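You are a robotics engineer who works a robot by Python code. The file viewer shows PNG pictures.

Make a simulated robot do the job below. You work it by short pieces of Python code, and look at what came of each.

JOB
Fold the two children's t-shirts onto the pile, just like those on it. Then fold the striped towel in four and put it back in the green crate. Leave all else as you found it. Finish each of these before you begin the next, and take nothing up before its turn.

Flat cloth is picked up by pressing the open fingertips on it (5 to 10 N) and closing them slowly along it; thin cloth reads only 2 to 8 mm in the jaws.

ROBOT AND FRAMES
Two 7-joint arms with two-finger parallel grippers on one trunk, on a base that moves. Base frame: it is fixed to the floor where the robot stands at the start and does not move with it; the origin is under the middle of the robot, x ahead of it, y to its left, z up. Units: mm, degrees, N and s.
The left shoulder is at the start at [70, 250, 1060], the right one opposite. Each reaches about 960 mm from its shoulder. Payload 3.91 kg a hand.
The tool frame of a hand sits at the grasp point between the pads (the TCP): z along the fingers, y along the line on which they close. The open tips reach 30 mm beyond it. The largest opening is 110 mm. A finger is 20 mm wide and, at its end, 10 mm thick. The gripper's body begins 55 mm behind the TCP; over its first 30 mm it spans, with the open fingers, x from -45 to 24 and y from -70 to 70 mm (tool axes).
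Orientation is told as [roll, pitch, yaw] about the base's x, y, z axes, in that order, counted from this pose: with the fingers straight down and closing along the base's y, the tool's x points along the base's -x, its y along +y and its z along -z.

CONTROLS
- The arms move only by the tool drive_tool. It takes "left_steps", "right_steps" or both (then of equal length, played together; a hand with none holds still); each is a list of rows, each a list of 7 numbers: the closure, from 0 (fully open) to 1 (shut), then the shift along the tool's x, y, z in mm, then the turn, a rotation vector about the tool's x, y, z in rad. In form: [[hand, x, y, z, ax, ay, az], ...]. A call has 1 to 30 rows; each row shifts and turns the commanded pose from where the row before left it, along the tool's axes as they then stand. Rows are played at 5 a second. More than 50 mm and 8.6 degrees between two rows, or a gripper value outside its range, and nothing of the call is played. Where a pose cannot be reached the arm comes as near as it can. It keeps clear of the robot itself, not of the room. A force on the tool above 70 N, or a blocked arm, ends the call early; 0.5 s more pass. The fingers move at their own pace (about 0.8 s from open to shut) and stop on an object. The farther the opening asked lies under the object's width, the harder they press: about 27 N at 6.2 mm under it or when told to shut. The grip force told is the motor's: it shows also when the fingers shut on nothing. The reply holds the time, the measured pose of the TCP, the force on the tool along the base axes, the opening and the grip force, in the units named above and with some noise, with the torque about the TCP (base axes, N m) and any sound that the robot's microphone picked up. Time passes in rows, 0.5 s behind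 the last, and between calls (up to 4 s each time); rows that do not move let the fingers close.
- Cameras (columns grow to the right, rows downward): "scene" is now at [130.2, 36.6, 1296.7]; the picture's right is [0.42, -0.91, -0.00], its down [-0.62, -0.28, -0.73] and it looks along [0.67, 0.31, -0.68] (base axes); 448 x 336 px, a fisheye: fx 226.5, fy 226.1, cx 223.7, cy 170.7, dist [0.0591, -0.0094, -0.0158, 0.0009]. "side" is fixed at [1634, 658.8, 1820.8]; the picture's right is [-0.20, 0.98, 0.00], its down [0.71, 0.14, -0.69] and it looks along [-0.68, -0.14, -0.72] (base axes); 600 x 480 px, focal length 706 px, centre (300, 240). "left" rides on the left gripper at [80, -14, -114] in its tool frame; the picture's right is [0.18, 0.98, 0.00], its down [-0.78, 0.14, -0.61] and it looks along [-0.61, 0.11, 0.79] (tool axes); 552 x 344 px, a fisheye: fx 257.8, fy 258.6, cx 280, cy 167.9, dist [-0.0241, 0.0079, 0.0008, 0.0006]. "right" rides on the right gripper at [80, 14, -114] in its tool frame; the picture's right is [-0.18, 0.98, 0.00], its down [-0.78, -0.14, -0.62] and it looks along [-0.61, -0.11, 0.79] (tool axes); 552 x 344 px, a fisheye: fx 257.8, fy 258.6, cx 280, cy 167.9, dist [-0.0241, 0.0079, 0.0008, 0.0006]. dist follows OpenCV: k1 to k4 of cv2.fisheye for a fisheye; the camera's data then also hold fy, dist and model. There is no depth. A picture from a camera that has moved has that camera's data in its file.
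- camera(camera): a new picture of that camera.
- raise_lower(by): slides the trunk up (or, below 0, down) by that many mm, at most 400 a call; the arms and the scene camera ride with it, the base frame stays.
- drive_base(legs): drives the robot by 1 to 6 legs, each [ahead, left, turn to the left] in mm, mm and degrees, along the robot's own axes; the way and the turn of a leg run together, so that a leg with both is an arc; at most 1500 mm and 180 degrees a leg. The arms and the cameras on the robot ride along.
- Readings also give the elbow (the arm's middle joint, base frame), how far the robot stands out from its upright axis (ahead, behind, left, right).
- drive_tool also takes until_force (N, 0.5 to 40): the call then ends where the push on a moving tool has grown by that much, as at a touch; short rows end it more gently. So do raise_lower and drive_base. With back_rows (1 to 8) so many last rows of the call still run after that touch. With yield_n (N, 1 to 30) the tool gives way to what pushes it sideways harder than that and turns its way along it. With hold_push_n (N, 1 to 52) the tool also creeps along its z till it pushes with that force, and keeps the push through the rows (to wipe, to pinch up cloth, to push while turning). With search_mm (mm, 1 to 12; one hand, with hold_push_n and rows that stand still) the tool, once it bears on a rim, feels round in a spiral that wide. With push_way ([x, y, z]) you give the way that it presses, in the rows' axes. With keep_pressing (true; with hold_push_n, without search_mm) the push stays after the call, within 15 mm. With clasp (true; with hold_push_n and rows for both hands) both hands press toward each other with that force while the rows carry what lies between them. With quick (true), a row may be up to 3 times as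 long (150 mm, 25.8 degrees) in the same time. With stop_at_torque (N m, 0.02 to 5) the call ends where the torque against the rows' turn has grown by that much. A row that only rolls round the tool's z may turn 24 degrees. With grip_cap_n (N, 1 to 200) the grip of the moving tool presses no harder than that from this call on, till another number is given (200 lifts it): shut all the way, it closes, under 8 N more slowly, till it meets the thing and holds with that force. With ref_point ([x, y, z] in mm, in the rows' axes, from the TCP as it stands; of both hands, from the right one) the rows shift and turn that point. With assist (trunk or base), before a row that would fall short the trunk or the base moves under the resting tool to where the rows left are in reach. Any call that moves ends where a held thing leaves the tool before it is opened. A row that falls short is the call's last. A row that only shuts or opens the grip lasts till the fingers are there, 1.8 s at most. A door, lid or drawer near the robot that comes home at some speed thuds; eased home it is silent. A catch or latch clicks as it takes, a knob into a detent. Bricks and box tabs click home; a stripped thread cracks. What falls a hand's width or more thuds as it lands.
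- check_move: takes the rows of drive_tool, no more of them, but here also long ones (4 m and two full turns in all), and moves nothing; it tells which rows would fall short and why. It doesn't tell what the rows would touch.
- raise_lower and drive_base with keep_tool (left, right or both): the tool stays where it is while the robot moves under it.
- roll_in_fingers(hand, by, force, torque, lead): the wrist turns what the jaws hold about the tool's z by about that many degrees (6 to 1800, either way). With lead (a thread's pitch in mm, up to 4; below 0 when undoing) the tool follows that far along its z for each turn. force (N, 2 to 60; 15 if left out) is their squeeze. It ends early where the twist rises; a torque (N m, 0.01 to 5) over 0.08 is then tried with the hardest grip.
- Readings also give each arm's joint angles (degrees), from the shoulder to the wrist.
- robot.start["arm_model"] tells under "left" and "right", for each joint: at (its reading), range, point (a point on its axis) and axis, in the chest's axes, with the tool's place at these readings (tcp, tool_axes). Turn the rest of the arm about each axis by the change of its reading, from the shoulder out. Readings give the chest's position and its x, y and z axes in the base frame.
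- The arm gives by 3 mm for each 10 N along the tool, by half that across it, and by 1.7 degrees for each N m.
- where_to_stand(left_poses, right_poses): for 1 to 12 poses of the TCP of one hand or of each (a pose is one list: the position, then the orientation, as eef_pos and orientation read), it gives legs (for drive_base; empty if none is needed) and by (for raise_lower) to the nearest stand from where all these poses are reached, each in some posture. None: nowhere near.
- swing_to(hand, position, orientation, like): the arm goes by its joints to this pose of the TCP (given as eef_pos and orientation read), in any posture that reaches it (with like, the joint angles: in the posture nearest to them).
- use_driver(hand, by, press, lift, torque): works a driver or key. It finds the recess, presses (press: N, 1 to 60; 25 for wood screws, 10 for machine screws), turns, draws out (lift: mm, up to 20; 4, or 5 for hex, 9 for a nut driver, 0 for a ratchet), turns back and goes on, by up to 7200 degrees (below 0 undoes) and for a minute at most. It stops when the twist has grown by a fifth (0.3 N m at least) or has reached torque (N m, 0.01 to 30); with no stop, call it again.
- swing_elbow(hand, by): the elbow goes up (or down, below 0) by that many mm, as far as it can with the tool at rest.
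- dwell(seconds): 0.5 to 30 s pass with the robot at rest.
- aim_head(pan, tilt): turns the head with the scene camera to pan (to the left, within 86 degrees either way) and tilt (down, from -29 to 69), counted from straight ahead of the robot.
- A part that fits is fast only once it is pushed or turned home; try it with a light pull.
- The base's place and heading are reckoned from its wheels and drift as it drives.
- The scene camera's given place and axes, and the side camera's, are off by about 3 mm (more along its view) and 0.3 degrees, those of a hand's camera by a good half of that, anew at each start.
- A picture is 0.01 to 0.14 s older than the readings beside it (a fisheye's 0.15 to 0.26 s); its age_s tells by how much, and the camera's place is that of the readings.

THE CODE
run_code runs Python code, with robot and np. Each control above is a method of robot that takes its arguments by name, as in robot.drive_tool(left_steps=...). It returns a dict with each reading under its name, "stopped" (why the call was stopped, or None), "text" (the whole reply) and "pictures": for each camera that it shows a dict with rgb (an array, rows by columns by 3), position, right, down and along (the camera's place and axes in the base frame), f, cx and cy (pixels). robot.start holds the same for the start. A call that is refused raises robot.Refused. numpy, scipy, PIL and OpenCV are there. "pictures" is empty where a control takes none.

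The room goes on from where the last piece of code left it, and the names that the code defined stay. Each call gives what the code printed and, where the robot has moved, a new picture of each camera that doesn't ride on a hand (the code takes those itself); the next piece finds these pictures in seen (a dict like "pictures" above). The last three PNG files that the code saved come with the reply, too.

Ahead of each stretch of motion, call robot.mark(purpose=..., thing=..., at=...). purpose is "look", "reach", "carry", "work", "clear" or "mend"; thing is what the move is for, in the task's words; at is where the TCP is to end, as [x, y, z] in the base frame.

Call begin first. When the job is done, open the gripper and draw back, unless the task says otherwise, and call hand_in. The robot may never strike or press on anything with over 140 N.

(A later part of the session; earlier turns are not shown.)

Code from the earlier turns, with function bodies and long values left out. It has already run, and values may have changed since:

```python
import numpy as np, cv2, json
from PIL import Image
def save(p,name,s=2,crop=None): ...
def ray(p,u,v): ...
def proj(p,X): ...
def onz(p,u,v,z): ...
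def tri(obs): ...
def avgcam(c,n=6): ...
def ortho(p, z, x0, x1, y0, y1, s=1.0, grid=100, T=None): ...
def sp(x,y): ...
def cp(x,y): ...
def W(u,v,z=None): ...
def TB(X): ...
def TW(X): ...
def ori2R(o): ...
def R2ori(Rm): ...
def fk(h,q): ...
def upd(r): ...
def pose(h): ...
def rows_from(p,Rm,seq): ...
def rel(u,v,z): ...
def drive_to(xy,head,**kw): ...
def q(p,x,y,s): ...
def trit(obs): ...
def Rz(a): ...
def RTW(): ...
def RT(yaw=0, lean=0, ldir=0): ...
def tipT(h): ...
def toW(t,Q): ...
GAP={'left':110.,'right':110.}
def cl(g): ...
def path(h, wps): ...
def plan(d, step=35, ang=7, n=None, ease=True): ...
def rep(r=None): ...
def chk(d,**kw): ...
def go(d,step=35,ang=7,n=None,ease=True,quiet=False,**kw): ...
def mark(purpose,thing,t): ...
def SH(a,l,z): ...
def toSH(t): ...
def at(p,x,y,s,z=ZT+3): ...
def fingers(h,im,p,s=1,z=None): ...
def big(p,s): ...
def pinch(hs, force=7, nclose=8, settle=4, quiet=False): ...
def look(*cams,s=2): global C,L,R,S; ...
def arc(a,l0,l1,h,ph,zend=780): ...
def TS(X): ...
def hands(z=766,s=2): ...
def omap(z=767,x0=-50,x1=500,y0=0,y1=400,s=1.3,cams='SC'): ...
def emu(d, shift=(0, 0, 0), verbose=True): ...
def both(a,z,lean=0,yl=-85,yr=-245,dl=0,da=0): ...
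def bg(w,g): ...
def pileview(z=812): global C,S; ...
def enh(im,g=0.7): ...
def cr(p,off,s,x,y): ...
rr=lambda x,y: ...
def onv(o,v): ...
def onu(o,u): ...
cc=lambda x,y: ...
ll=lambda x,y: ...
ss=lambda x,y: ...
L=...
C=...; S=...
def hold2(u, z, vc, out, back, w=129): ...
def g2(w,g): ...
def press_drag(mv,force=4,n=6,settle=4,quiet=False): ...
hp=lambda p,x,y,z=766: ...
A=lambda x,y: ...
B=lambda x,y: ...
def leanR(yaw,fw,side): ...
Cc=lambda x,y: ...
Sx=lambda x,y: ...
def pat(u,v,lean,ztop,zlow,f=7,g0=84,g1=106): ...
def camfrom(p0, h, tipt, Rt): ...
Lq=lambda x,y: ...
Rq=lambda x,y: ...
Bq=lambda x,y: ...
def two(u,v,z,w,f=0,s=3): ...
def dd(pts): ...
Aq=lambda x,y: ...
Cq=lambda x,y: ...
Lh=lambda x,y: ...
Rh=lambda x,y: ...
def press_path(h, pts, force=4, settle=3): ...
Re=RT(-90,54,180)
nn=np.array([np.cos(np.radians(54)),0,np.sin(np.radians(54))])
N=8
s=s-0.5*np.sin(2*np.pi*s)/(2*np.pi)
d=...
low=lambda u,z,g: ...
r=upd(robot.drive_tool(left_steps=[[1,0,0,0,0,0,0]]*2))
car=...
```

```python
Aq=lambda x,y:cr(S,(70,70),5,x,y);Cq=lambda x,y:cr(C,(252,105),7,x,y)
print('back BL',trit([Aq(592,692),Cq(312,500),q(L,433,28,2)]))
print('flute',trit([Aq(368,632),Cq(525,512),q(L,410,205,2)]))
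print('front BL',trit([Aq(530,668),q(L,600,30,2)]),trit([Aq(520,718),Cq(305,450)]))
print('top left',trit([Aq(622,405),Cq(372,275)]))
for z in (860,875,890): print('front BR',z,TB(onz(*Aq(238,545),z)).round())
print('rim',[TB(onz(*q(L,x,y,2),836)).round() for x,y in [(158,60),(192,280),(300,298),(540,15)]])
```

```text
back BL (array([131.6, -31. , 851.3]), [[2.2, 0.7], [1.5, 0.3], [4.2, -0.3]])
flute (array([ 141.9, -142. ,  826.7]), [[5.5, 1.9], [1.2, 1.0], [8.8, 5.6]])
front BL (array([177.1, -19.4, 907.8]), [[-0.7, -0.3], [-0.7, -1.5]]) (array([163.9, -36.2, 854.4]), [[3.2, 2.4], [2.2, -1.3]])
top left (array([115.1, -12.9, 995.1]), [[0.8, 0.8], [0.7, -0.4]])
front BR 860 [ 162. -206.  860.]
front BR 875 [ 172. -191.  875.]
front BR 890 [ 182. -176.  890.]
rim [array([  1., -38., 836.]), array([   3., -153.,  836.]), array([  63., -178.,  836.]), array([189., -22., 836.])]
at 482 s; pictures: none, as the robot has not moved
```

```python
mark('carry','striped towel into the green crate',(104,-83,856))
P=[(118,-79,952,35),(128,-79,916,38),(154,-80,893,40),(143,-81,876,40),(106,-83,856,38)]
d=dict(left=[((u,v,z),RT(-90,l,180),0) for u,v,z,l in P])
if chk(d,step=14): go(d,step=14)
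look('c','s','l')
save(enh(L['rgb'],.8),'l.png',2);save(enh(S['rgb'],.9),'a.png',6,crop=(95,110,265,275));save(enh(C['rgb'],.8),'c.png',8,crop=(262,125,382,240))
```

```text
14 rows: every row is in reach
["left joints allow a turn about the tool's z of: [190.0, -160.0]"]
left tip [105.5 -82.2 855.5] ori [ 38.   0. -90.] gap 9.9 grip 26.3 F [-0.2, -0.1, 0.4] q [90, -21, -103, 80, 55, -86, 16] elb [  11.  278. 1114.]
right tip [ 165.9 -331.1 1008.1] ori [ -0.  10. 178.] gap 80.2 grip 0.1 F [0.0, -0.4, 0.4] q [92, 73, -76, 94, -92, 96, 22] elb [-215. -439. 1128.]
at 485 s; pictures: scene, side, l.png, a.png, c.png
```

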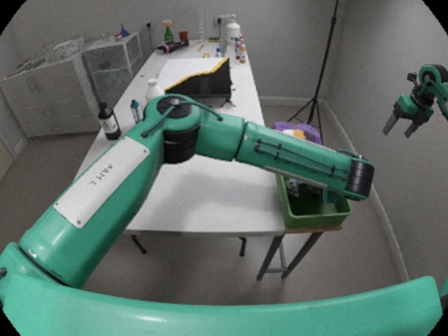

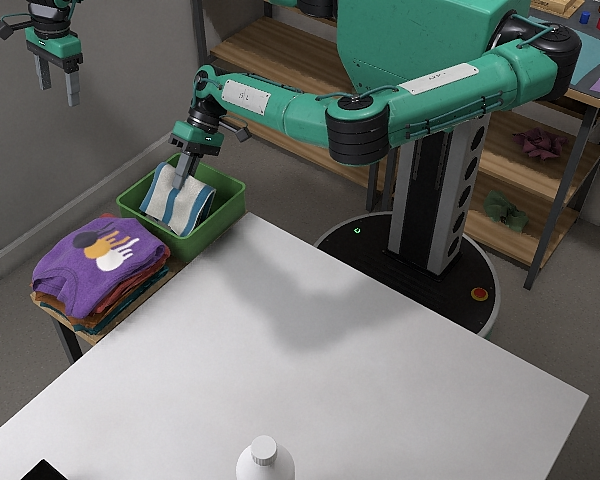

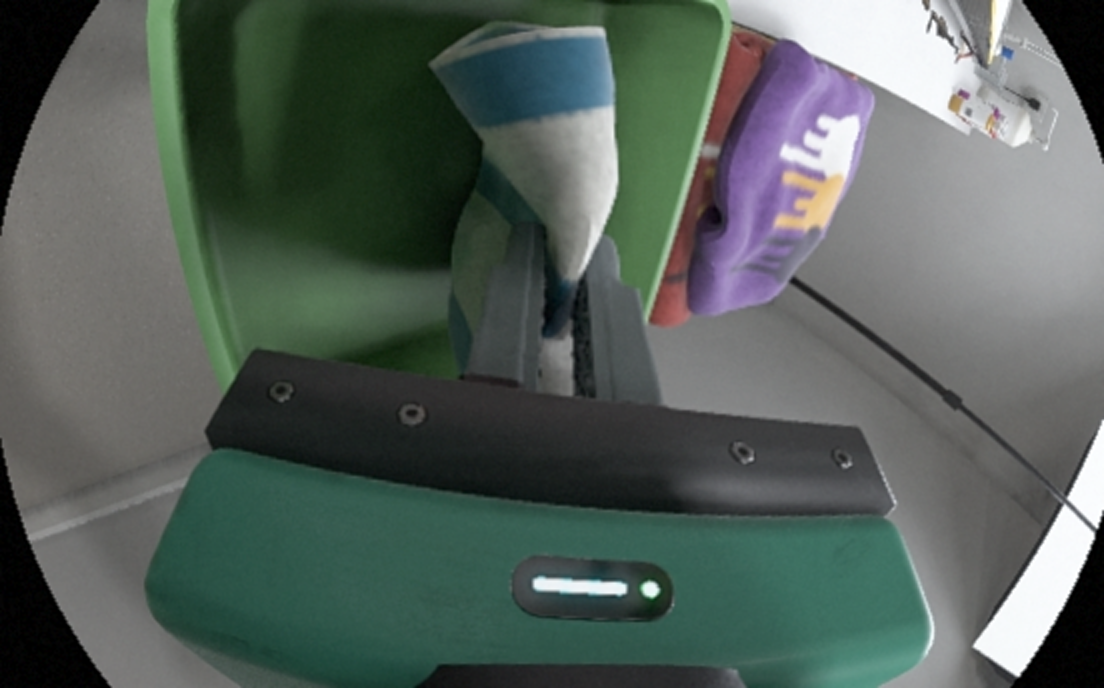

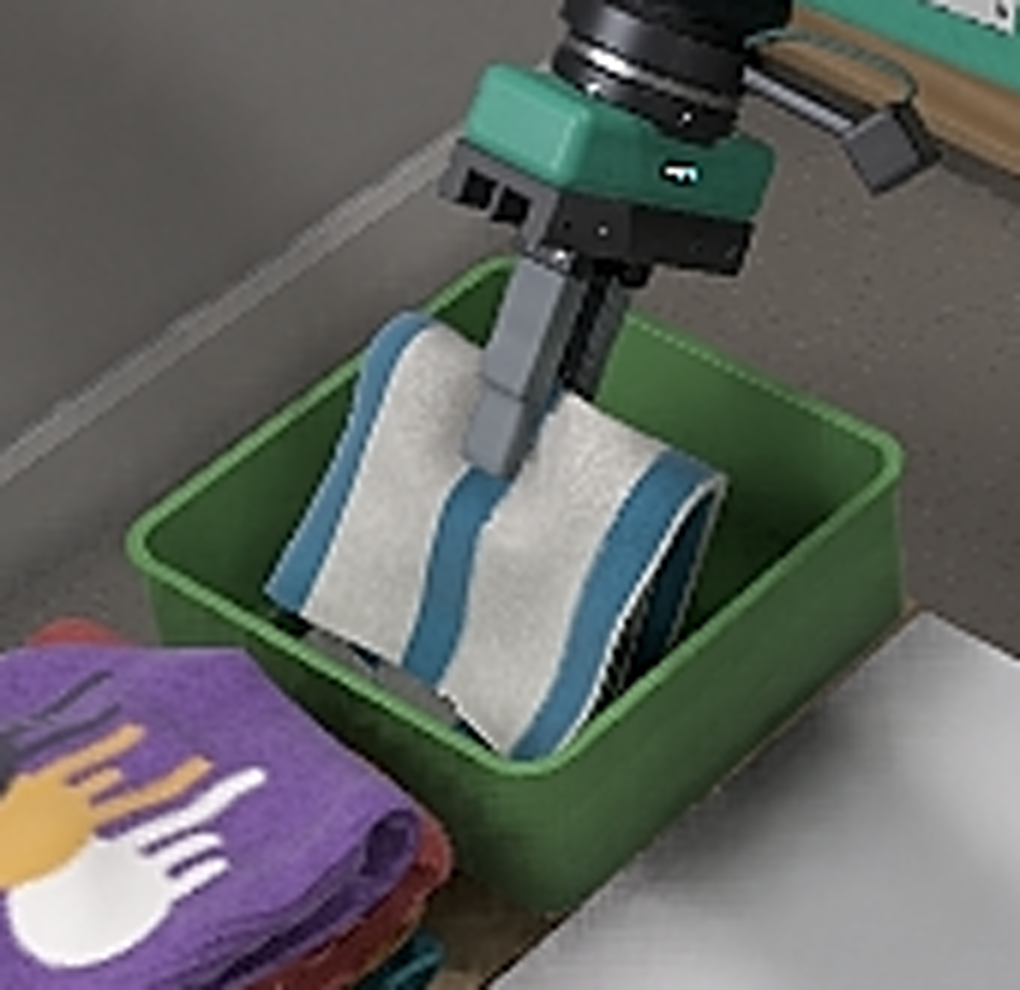

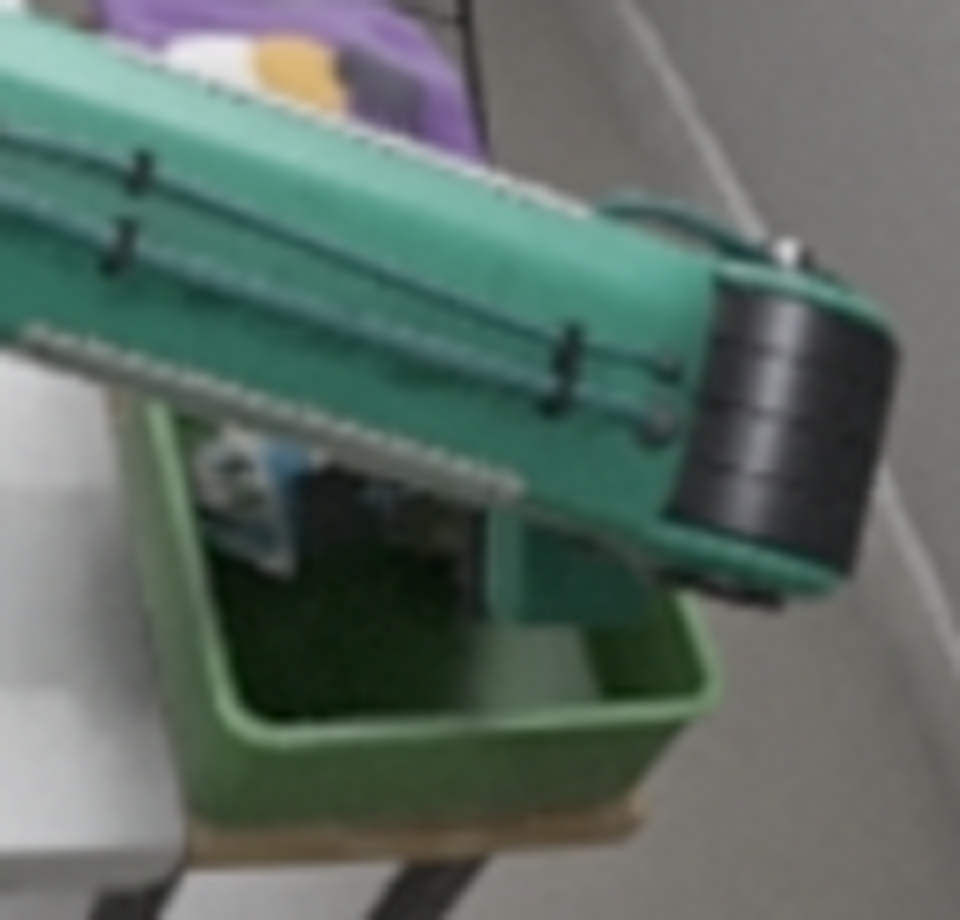

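```python
mark('carry','striped towel into the green crate',(62,-90,792))
d=dict(left=[((80,-87,828),RT(-90,35,180),0),((62,-90,792),RT(-90,30,180),0)])
r=go(d,step=12,until_force=6)
look('c','s','l')
save(enh(L['rgb'],.7),'l.png',2);save(enh(S['rgb'],.8),'a.png',6,crop=(95,110,265,275));save(enh(C['rgb'],.8),'c.png',8,crop=(262,125,382,240))
```

```text
["left joints allow a turn about the tool's z of: [190.0, -140.0]"]
left tip [ 61.7 -90.2 791.8] ori [ 30.  -0. -90.] gap 9.9 grip 26.3 F [-0.1, 0.0, 0.5] q [84, -22, -105, 79, 57, -84, 17] elb [   4.  270. 1074.]
right tip [ 166.  -331.  1008.1] ori [ -0.  10. 178.] gap 80.2 grip 0.1 F [0.1, -0.3, 0.2] q [93, 73, -77, 94, -92, 96, 22] elb [-215. -439. 1130.]
at 488 s; pictures: scene, side, l.png, a.png, c.png
```

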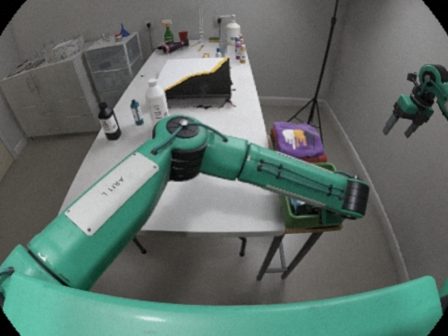

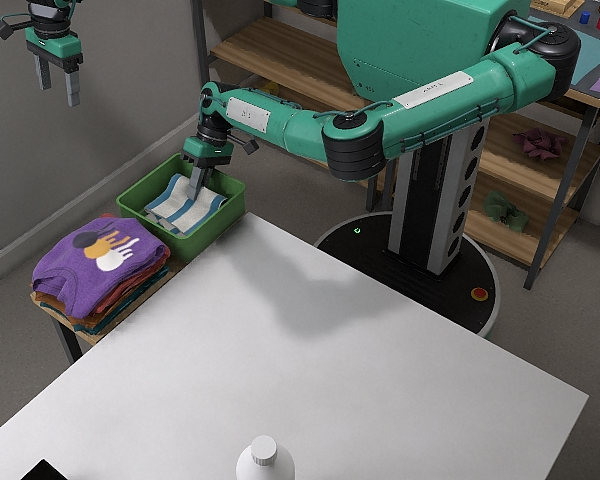

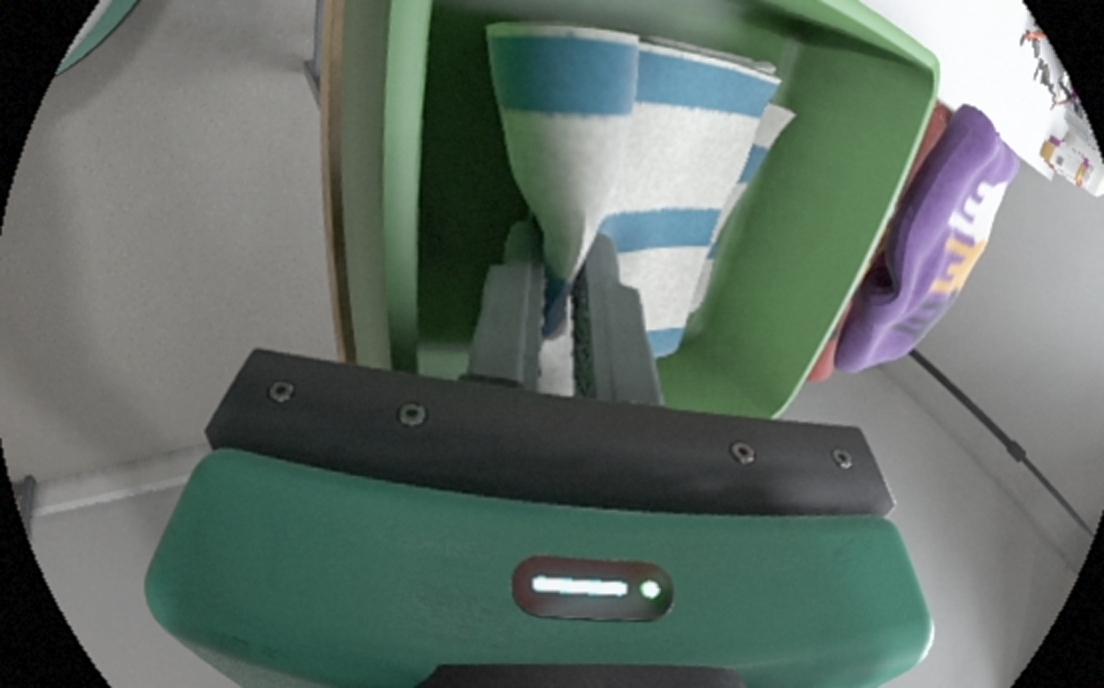

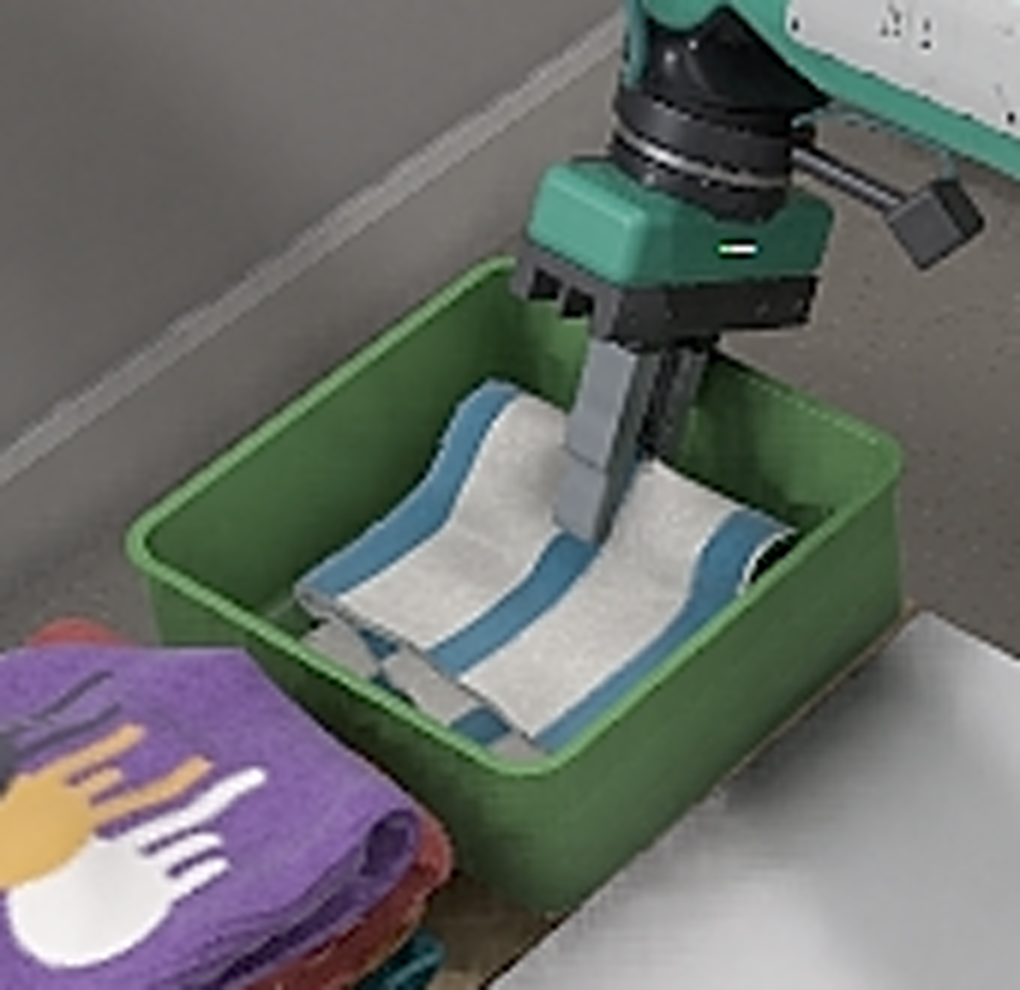

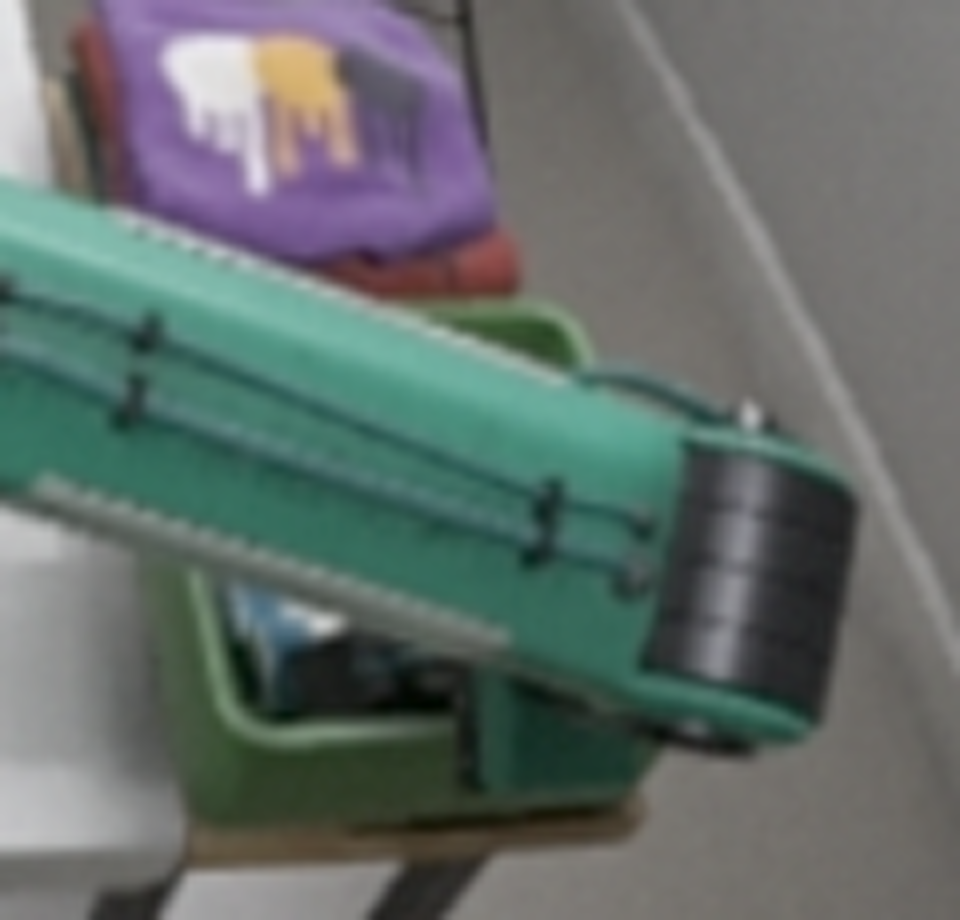

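```python
mark('clear','striped towel in the green crate',(85,-70,940))
d=dict(left=[((66,-90,794.5),RT(-90,30,180),20),((71,-90,797.5),RT(-90,30,180),32),((52,-90,828),RT(-90,30,180),32),((42,-89,862),RT(-90,26,180),36),((80,-75,930),RT(-90,12,170),50)])
go(d,step=18)
look('c','s','l')
save(enh(L['rgb'],.8),'l.png',2);save(enh(S['rgb'],.8),'a.png',6,crop=(95,110,265,275))
Image.fromarray(np.hstack([enh(ortho(p,780,-20,210,-205,25,3,50,TS),.85) for p in (L,C)])).save('o.png')
```

```text
["left joints allow a turn about the tool's z of: [170.0, -180.0]"]
left tip [ 79.7 -75.8 930.2] ori [ 12.  -2. -90.] gap 49.8 grip 0.2 F [0.1, 0.1, 0.4] q [91, -17, -86, 76, 78, -91, 1] elb [  21.  306. 1126.]
right tip [ 166.  -330.8 1008.1] ori [ -0.  10. 178.] gap 80.2 grip 0.0 F [-0.1, -0.3, 0.3] q [96, 73, -81, 94, -91, 95, 22] elb [-217. -438. 1134.]
at 491 s; pictures: scene, side, l.png, a.png, o.png
```

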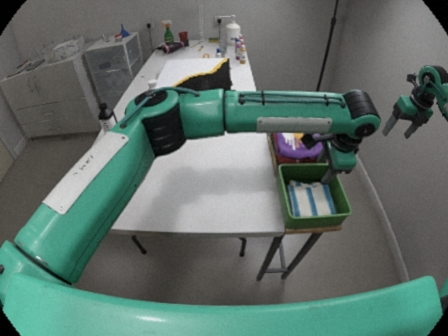

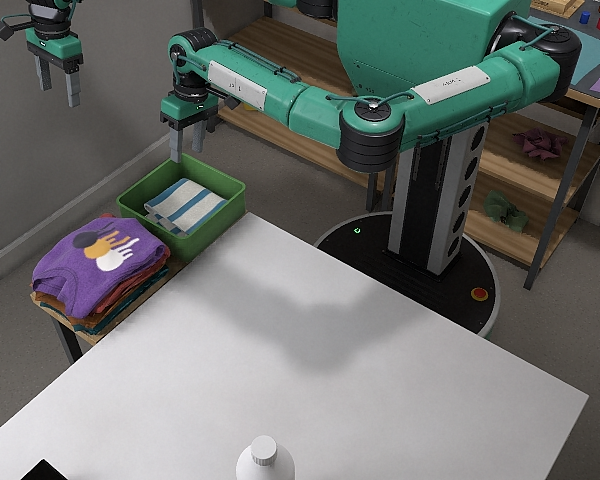

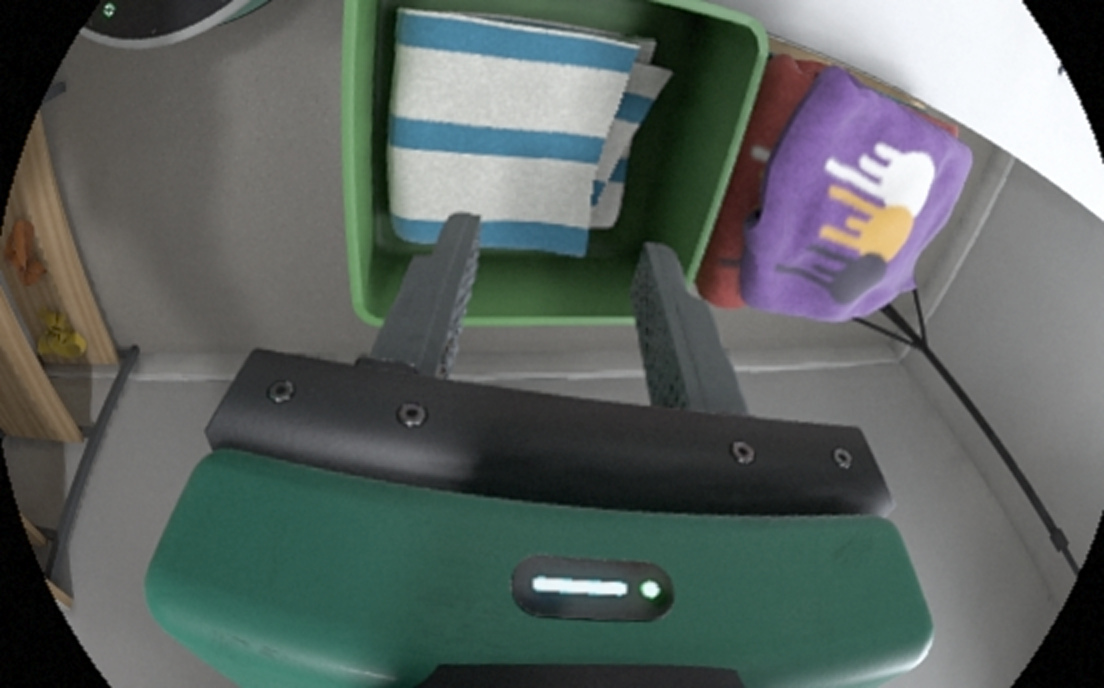

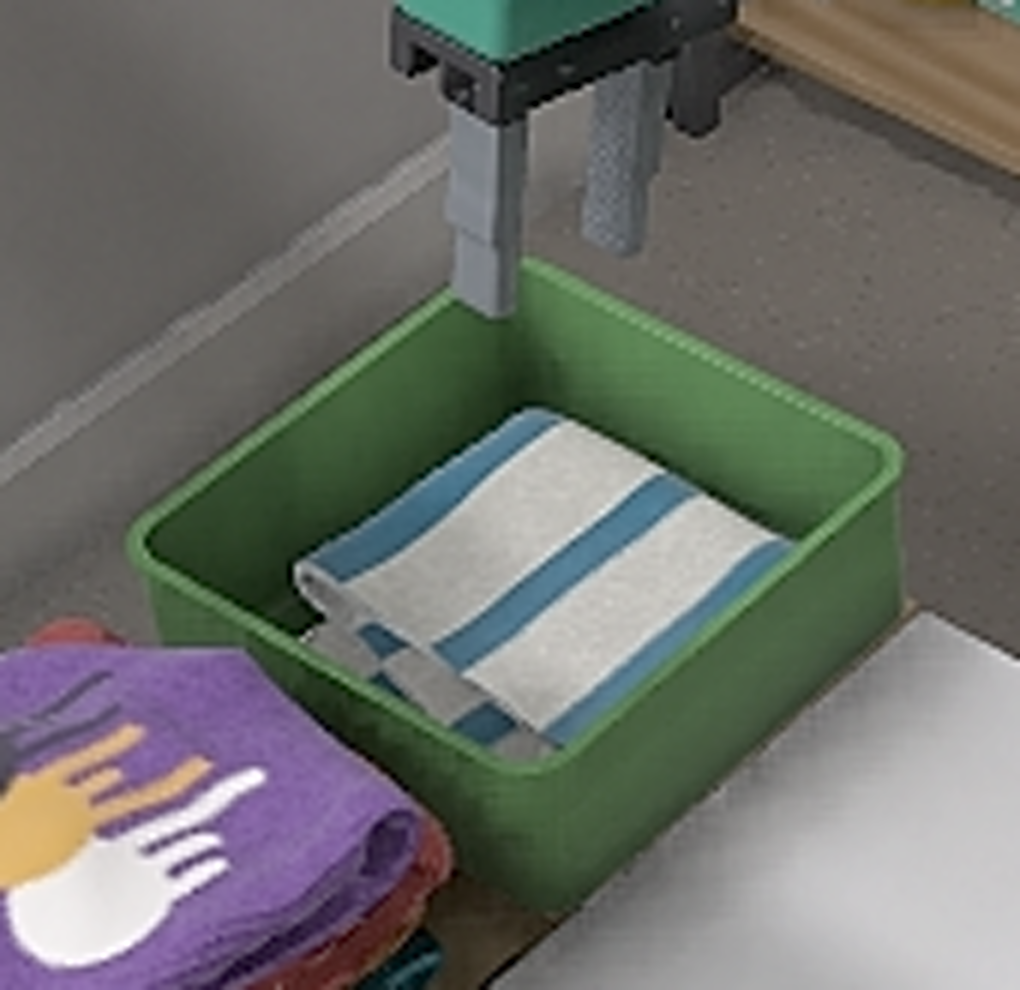

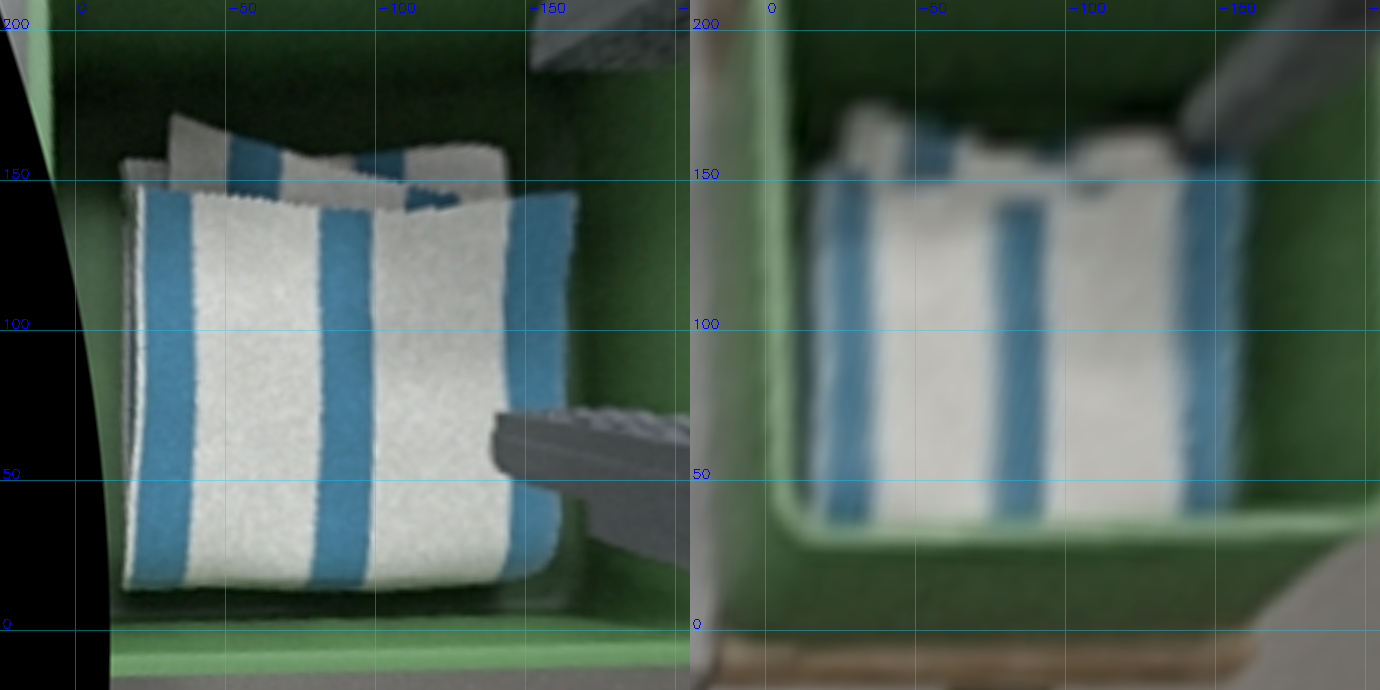

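```python
mark('clear','hands clear of the laundry',(20,330,1000))
d=dict(left=[((60,90,985),RT(-80,10,170),85),((20,330,1000),RT(-60,8,170),110)],right=[((120,-335,1012),RT(-182,9,180),95),((60,-340,1015),RT(-182,8,180),110)])
if chk(d): go(d)
look('c','s')
save(S,'s.png',2);save(enh(S['rgb'],.85),'a.png',5,crop=(20,140,260,350));save(enh(C['rgb'],.85),'c.png',8,crop=(255,110,370,240))
```

```text
14 rows: every row is in reach
["left joints allow a turn about the tool's z of: [190.0, -150.0]", "right joints allow a turn about the tool's z of: [140.0, -190.0]"]
left tip [  19.6  330.4 1001.6] ori [  6.  -5. -60.] gap 108.7 grip 0.0 F [0.3, 0.2, 0.2] q [94, 43, -76, 128, 95, -100, 25] elb [ -53.  697. 1144.]
right tip [  58.9 -339.1 1015.3] ori [ -0.   8. 178.] gap 107.9 grip 0.1 F [-0.1, -0.4, 0.0] q [93, 86, -75, 109, -87, 99, 25] elb [-308. -461. 1125.]
at 495 s; pictures: scene, side, s.png, a.png, c.png
```

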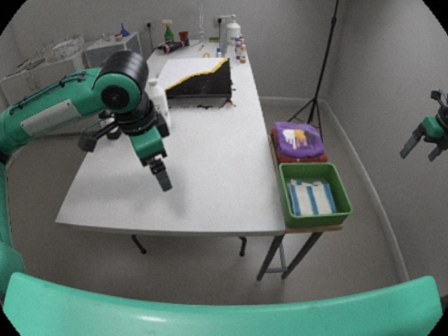

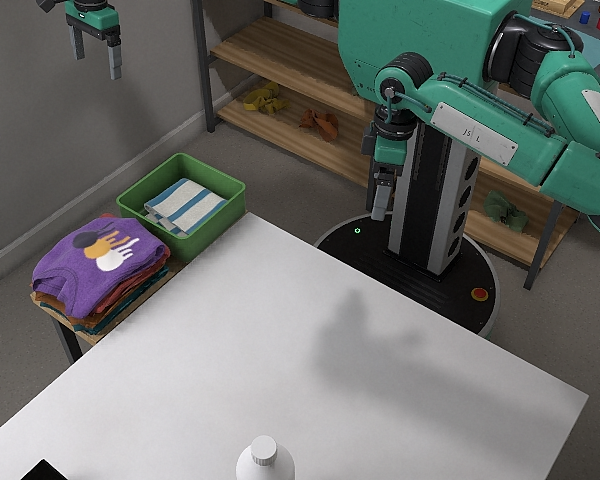

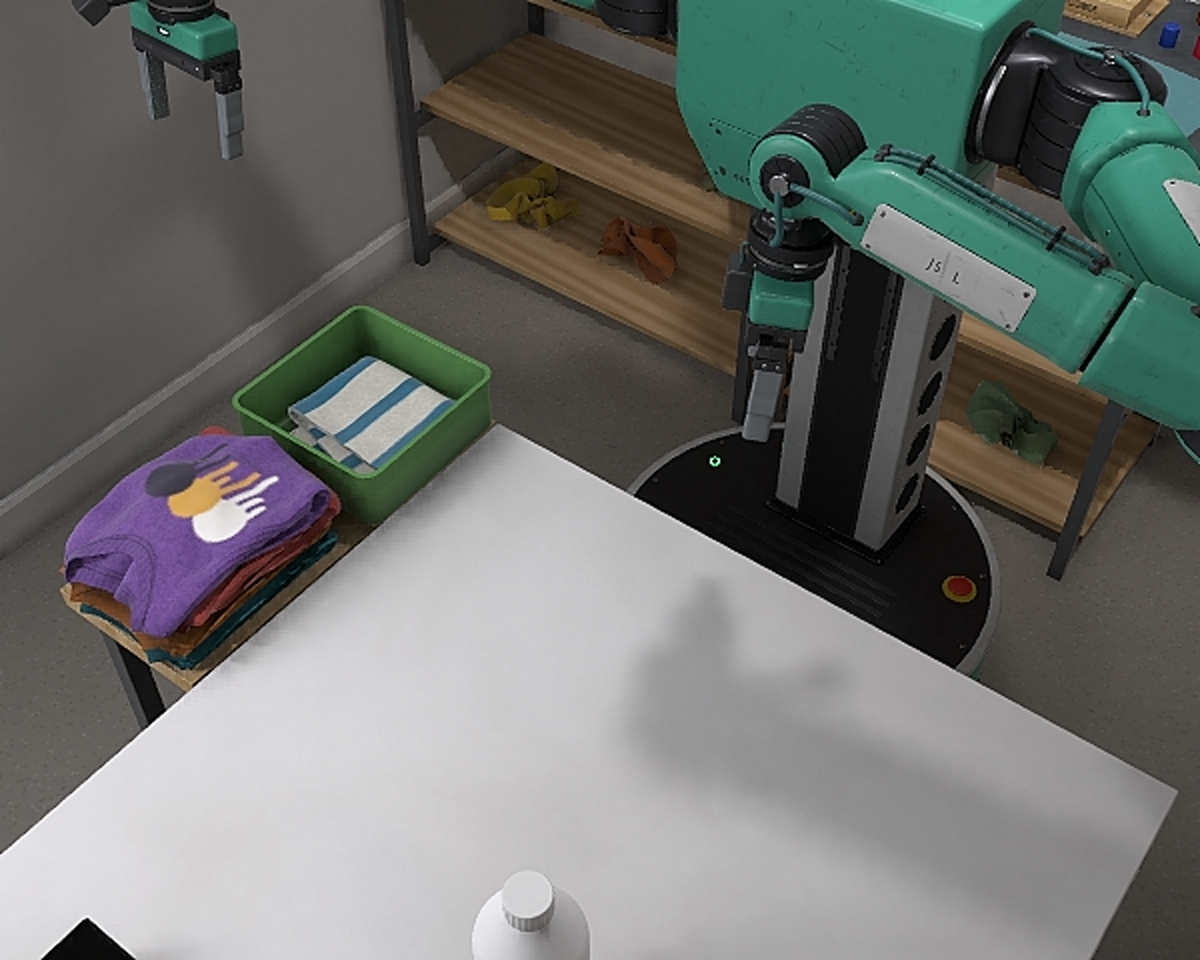

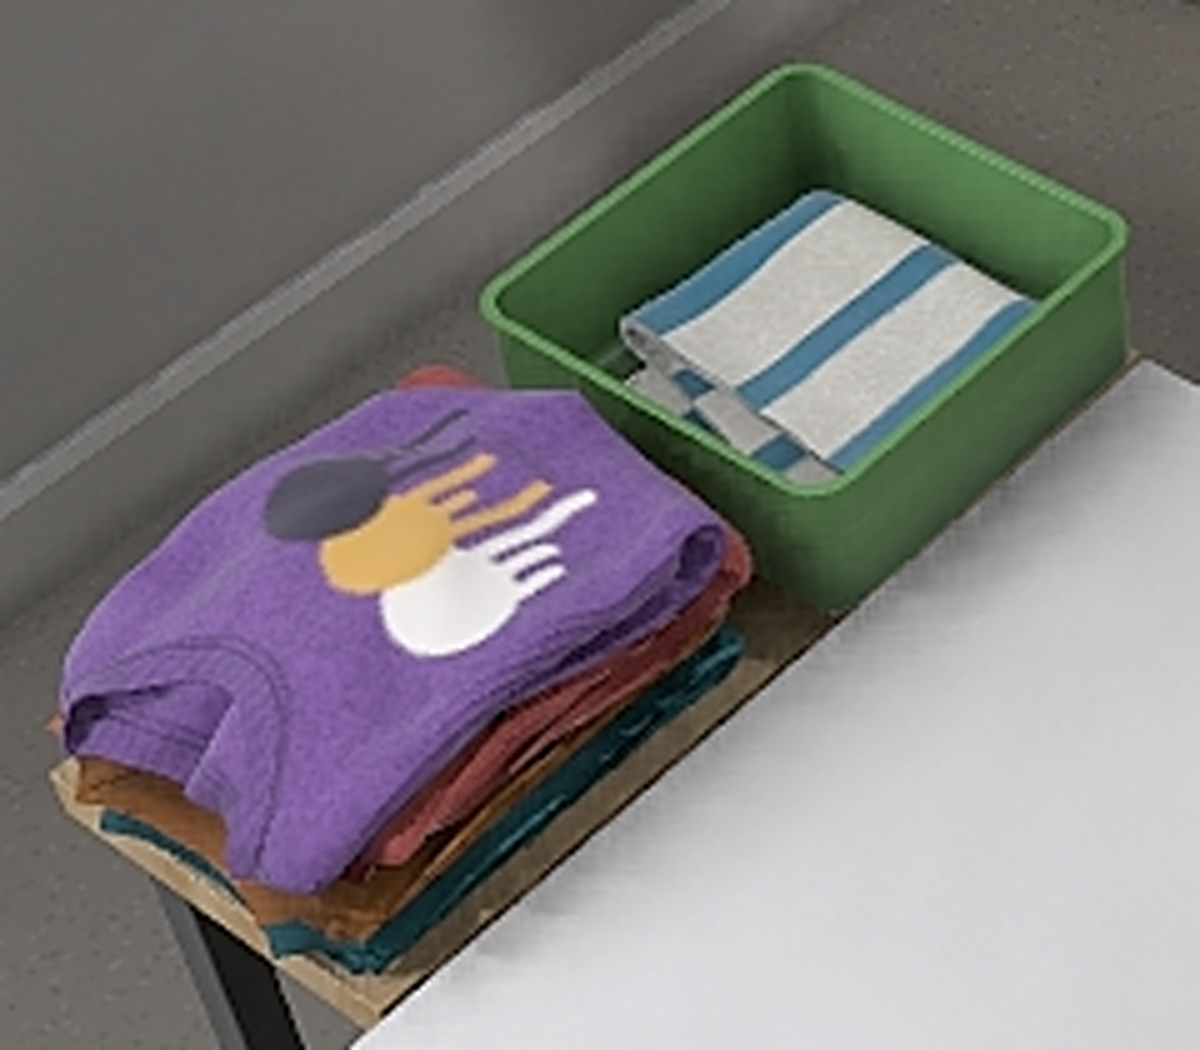

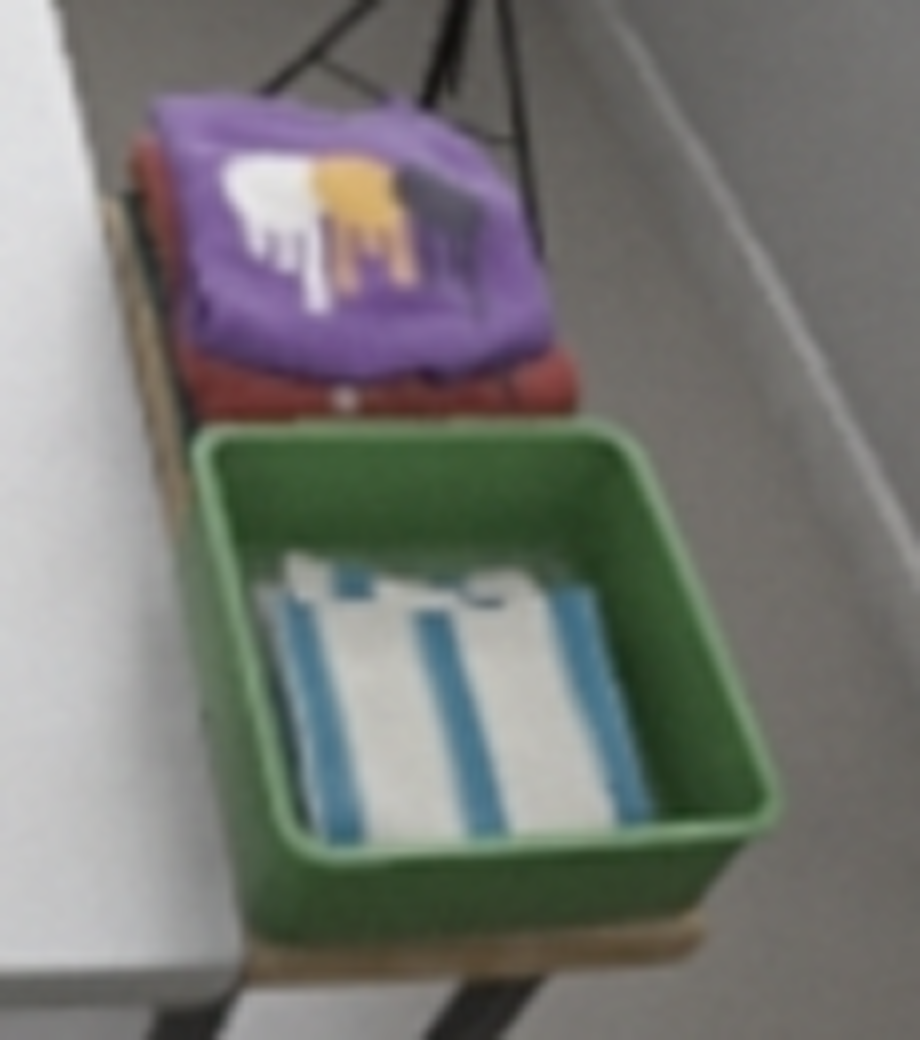

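Request:
hand_in()

```text
Handed in.
```

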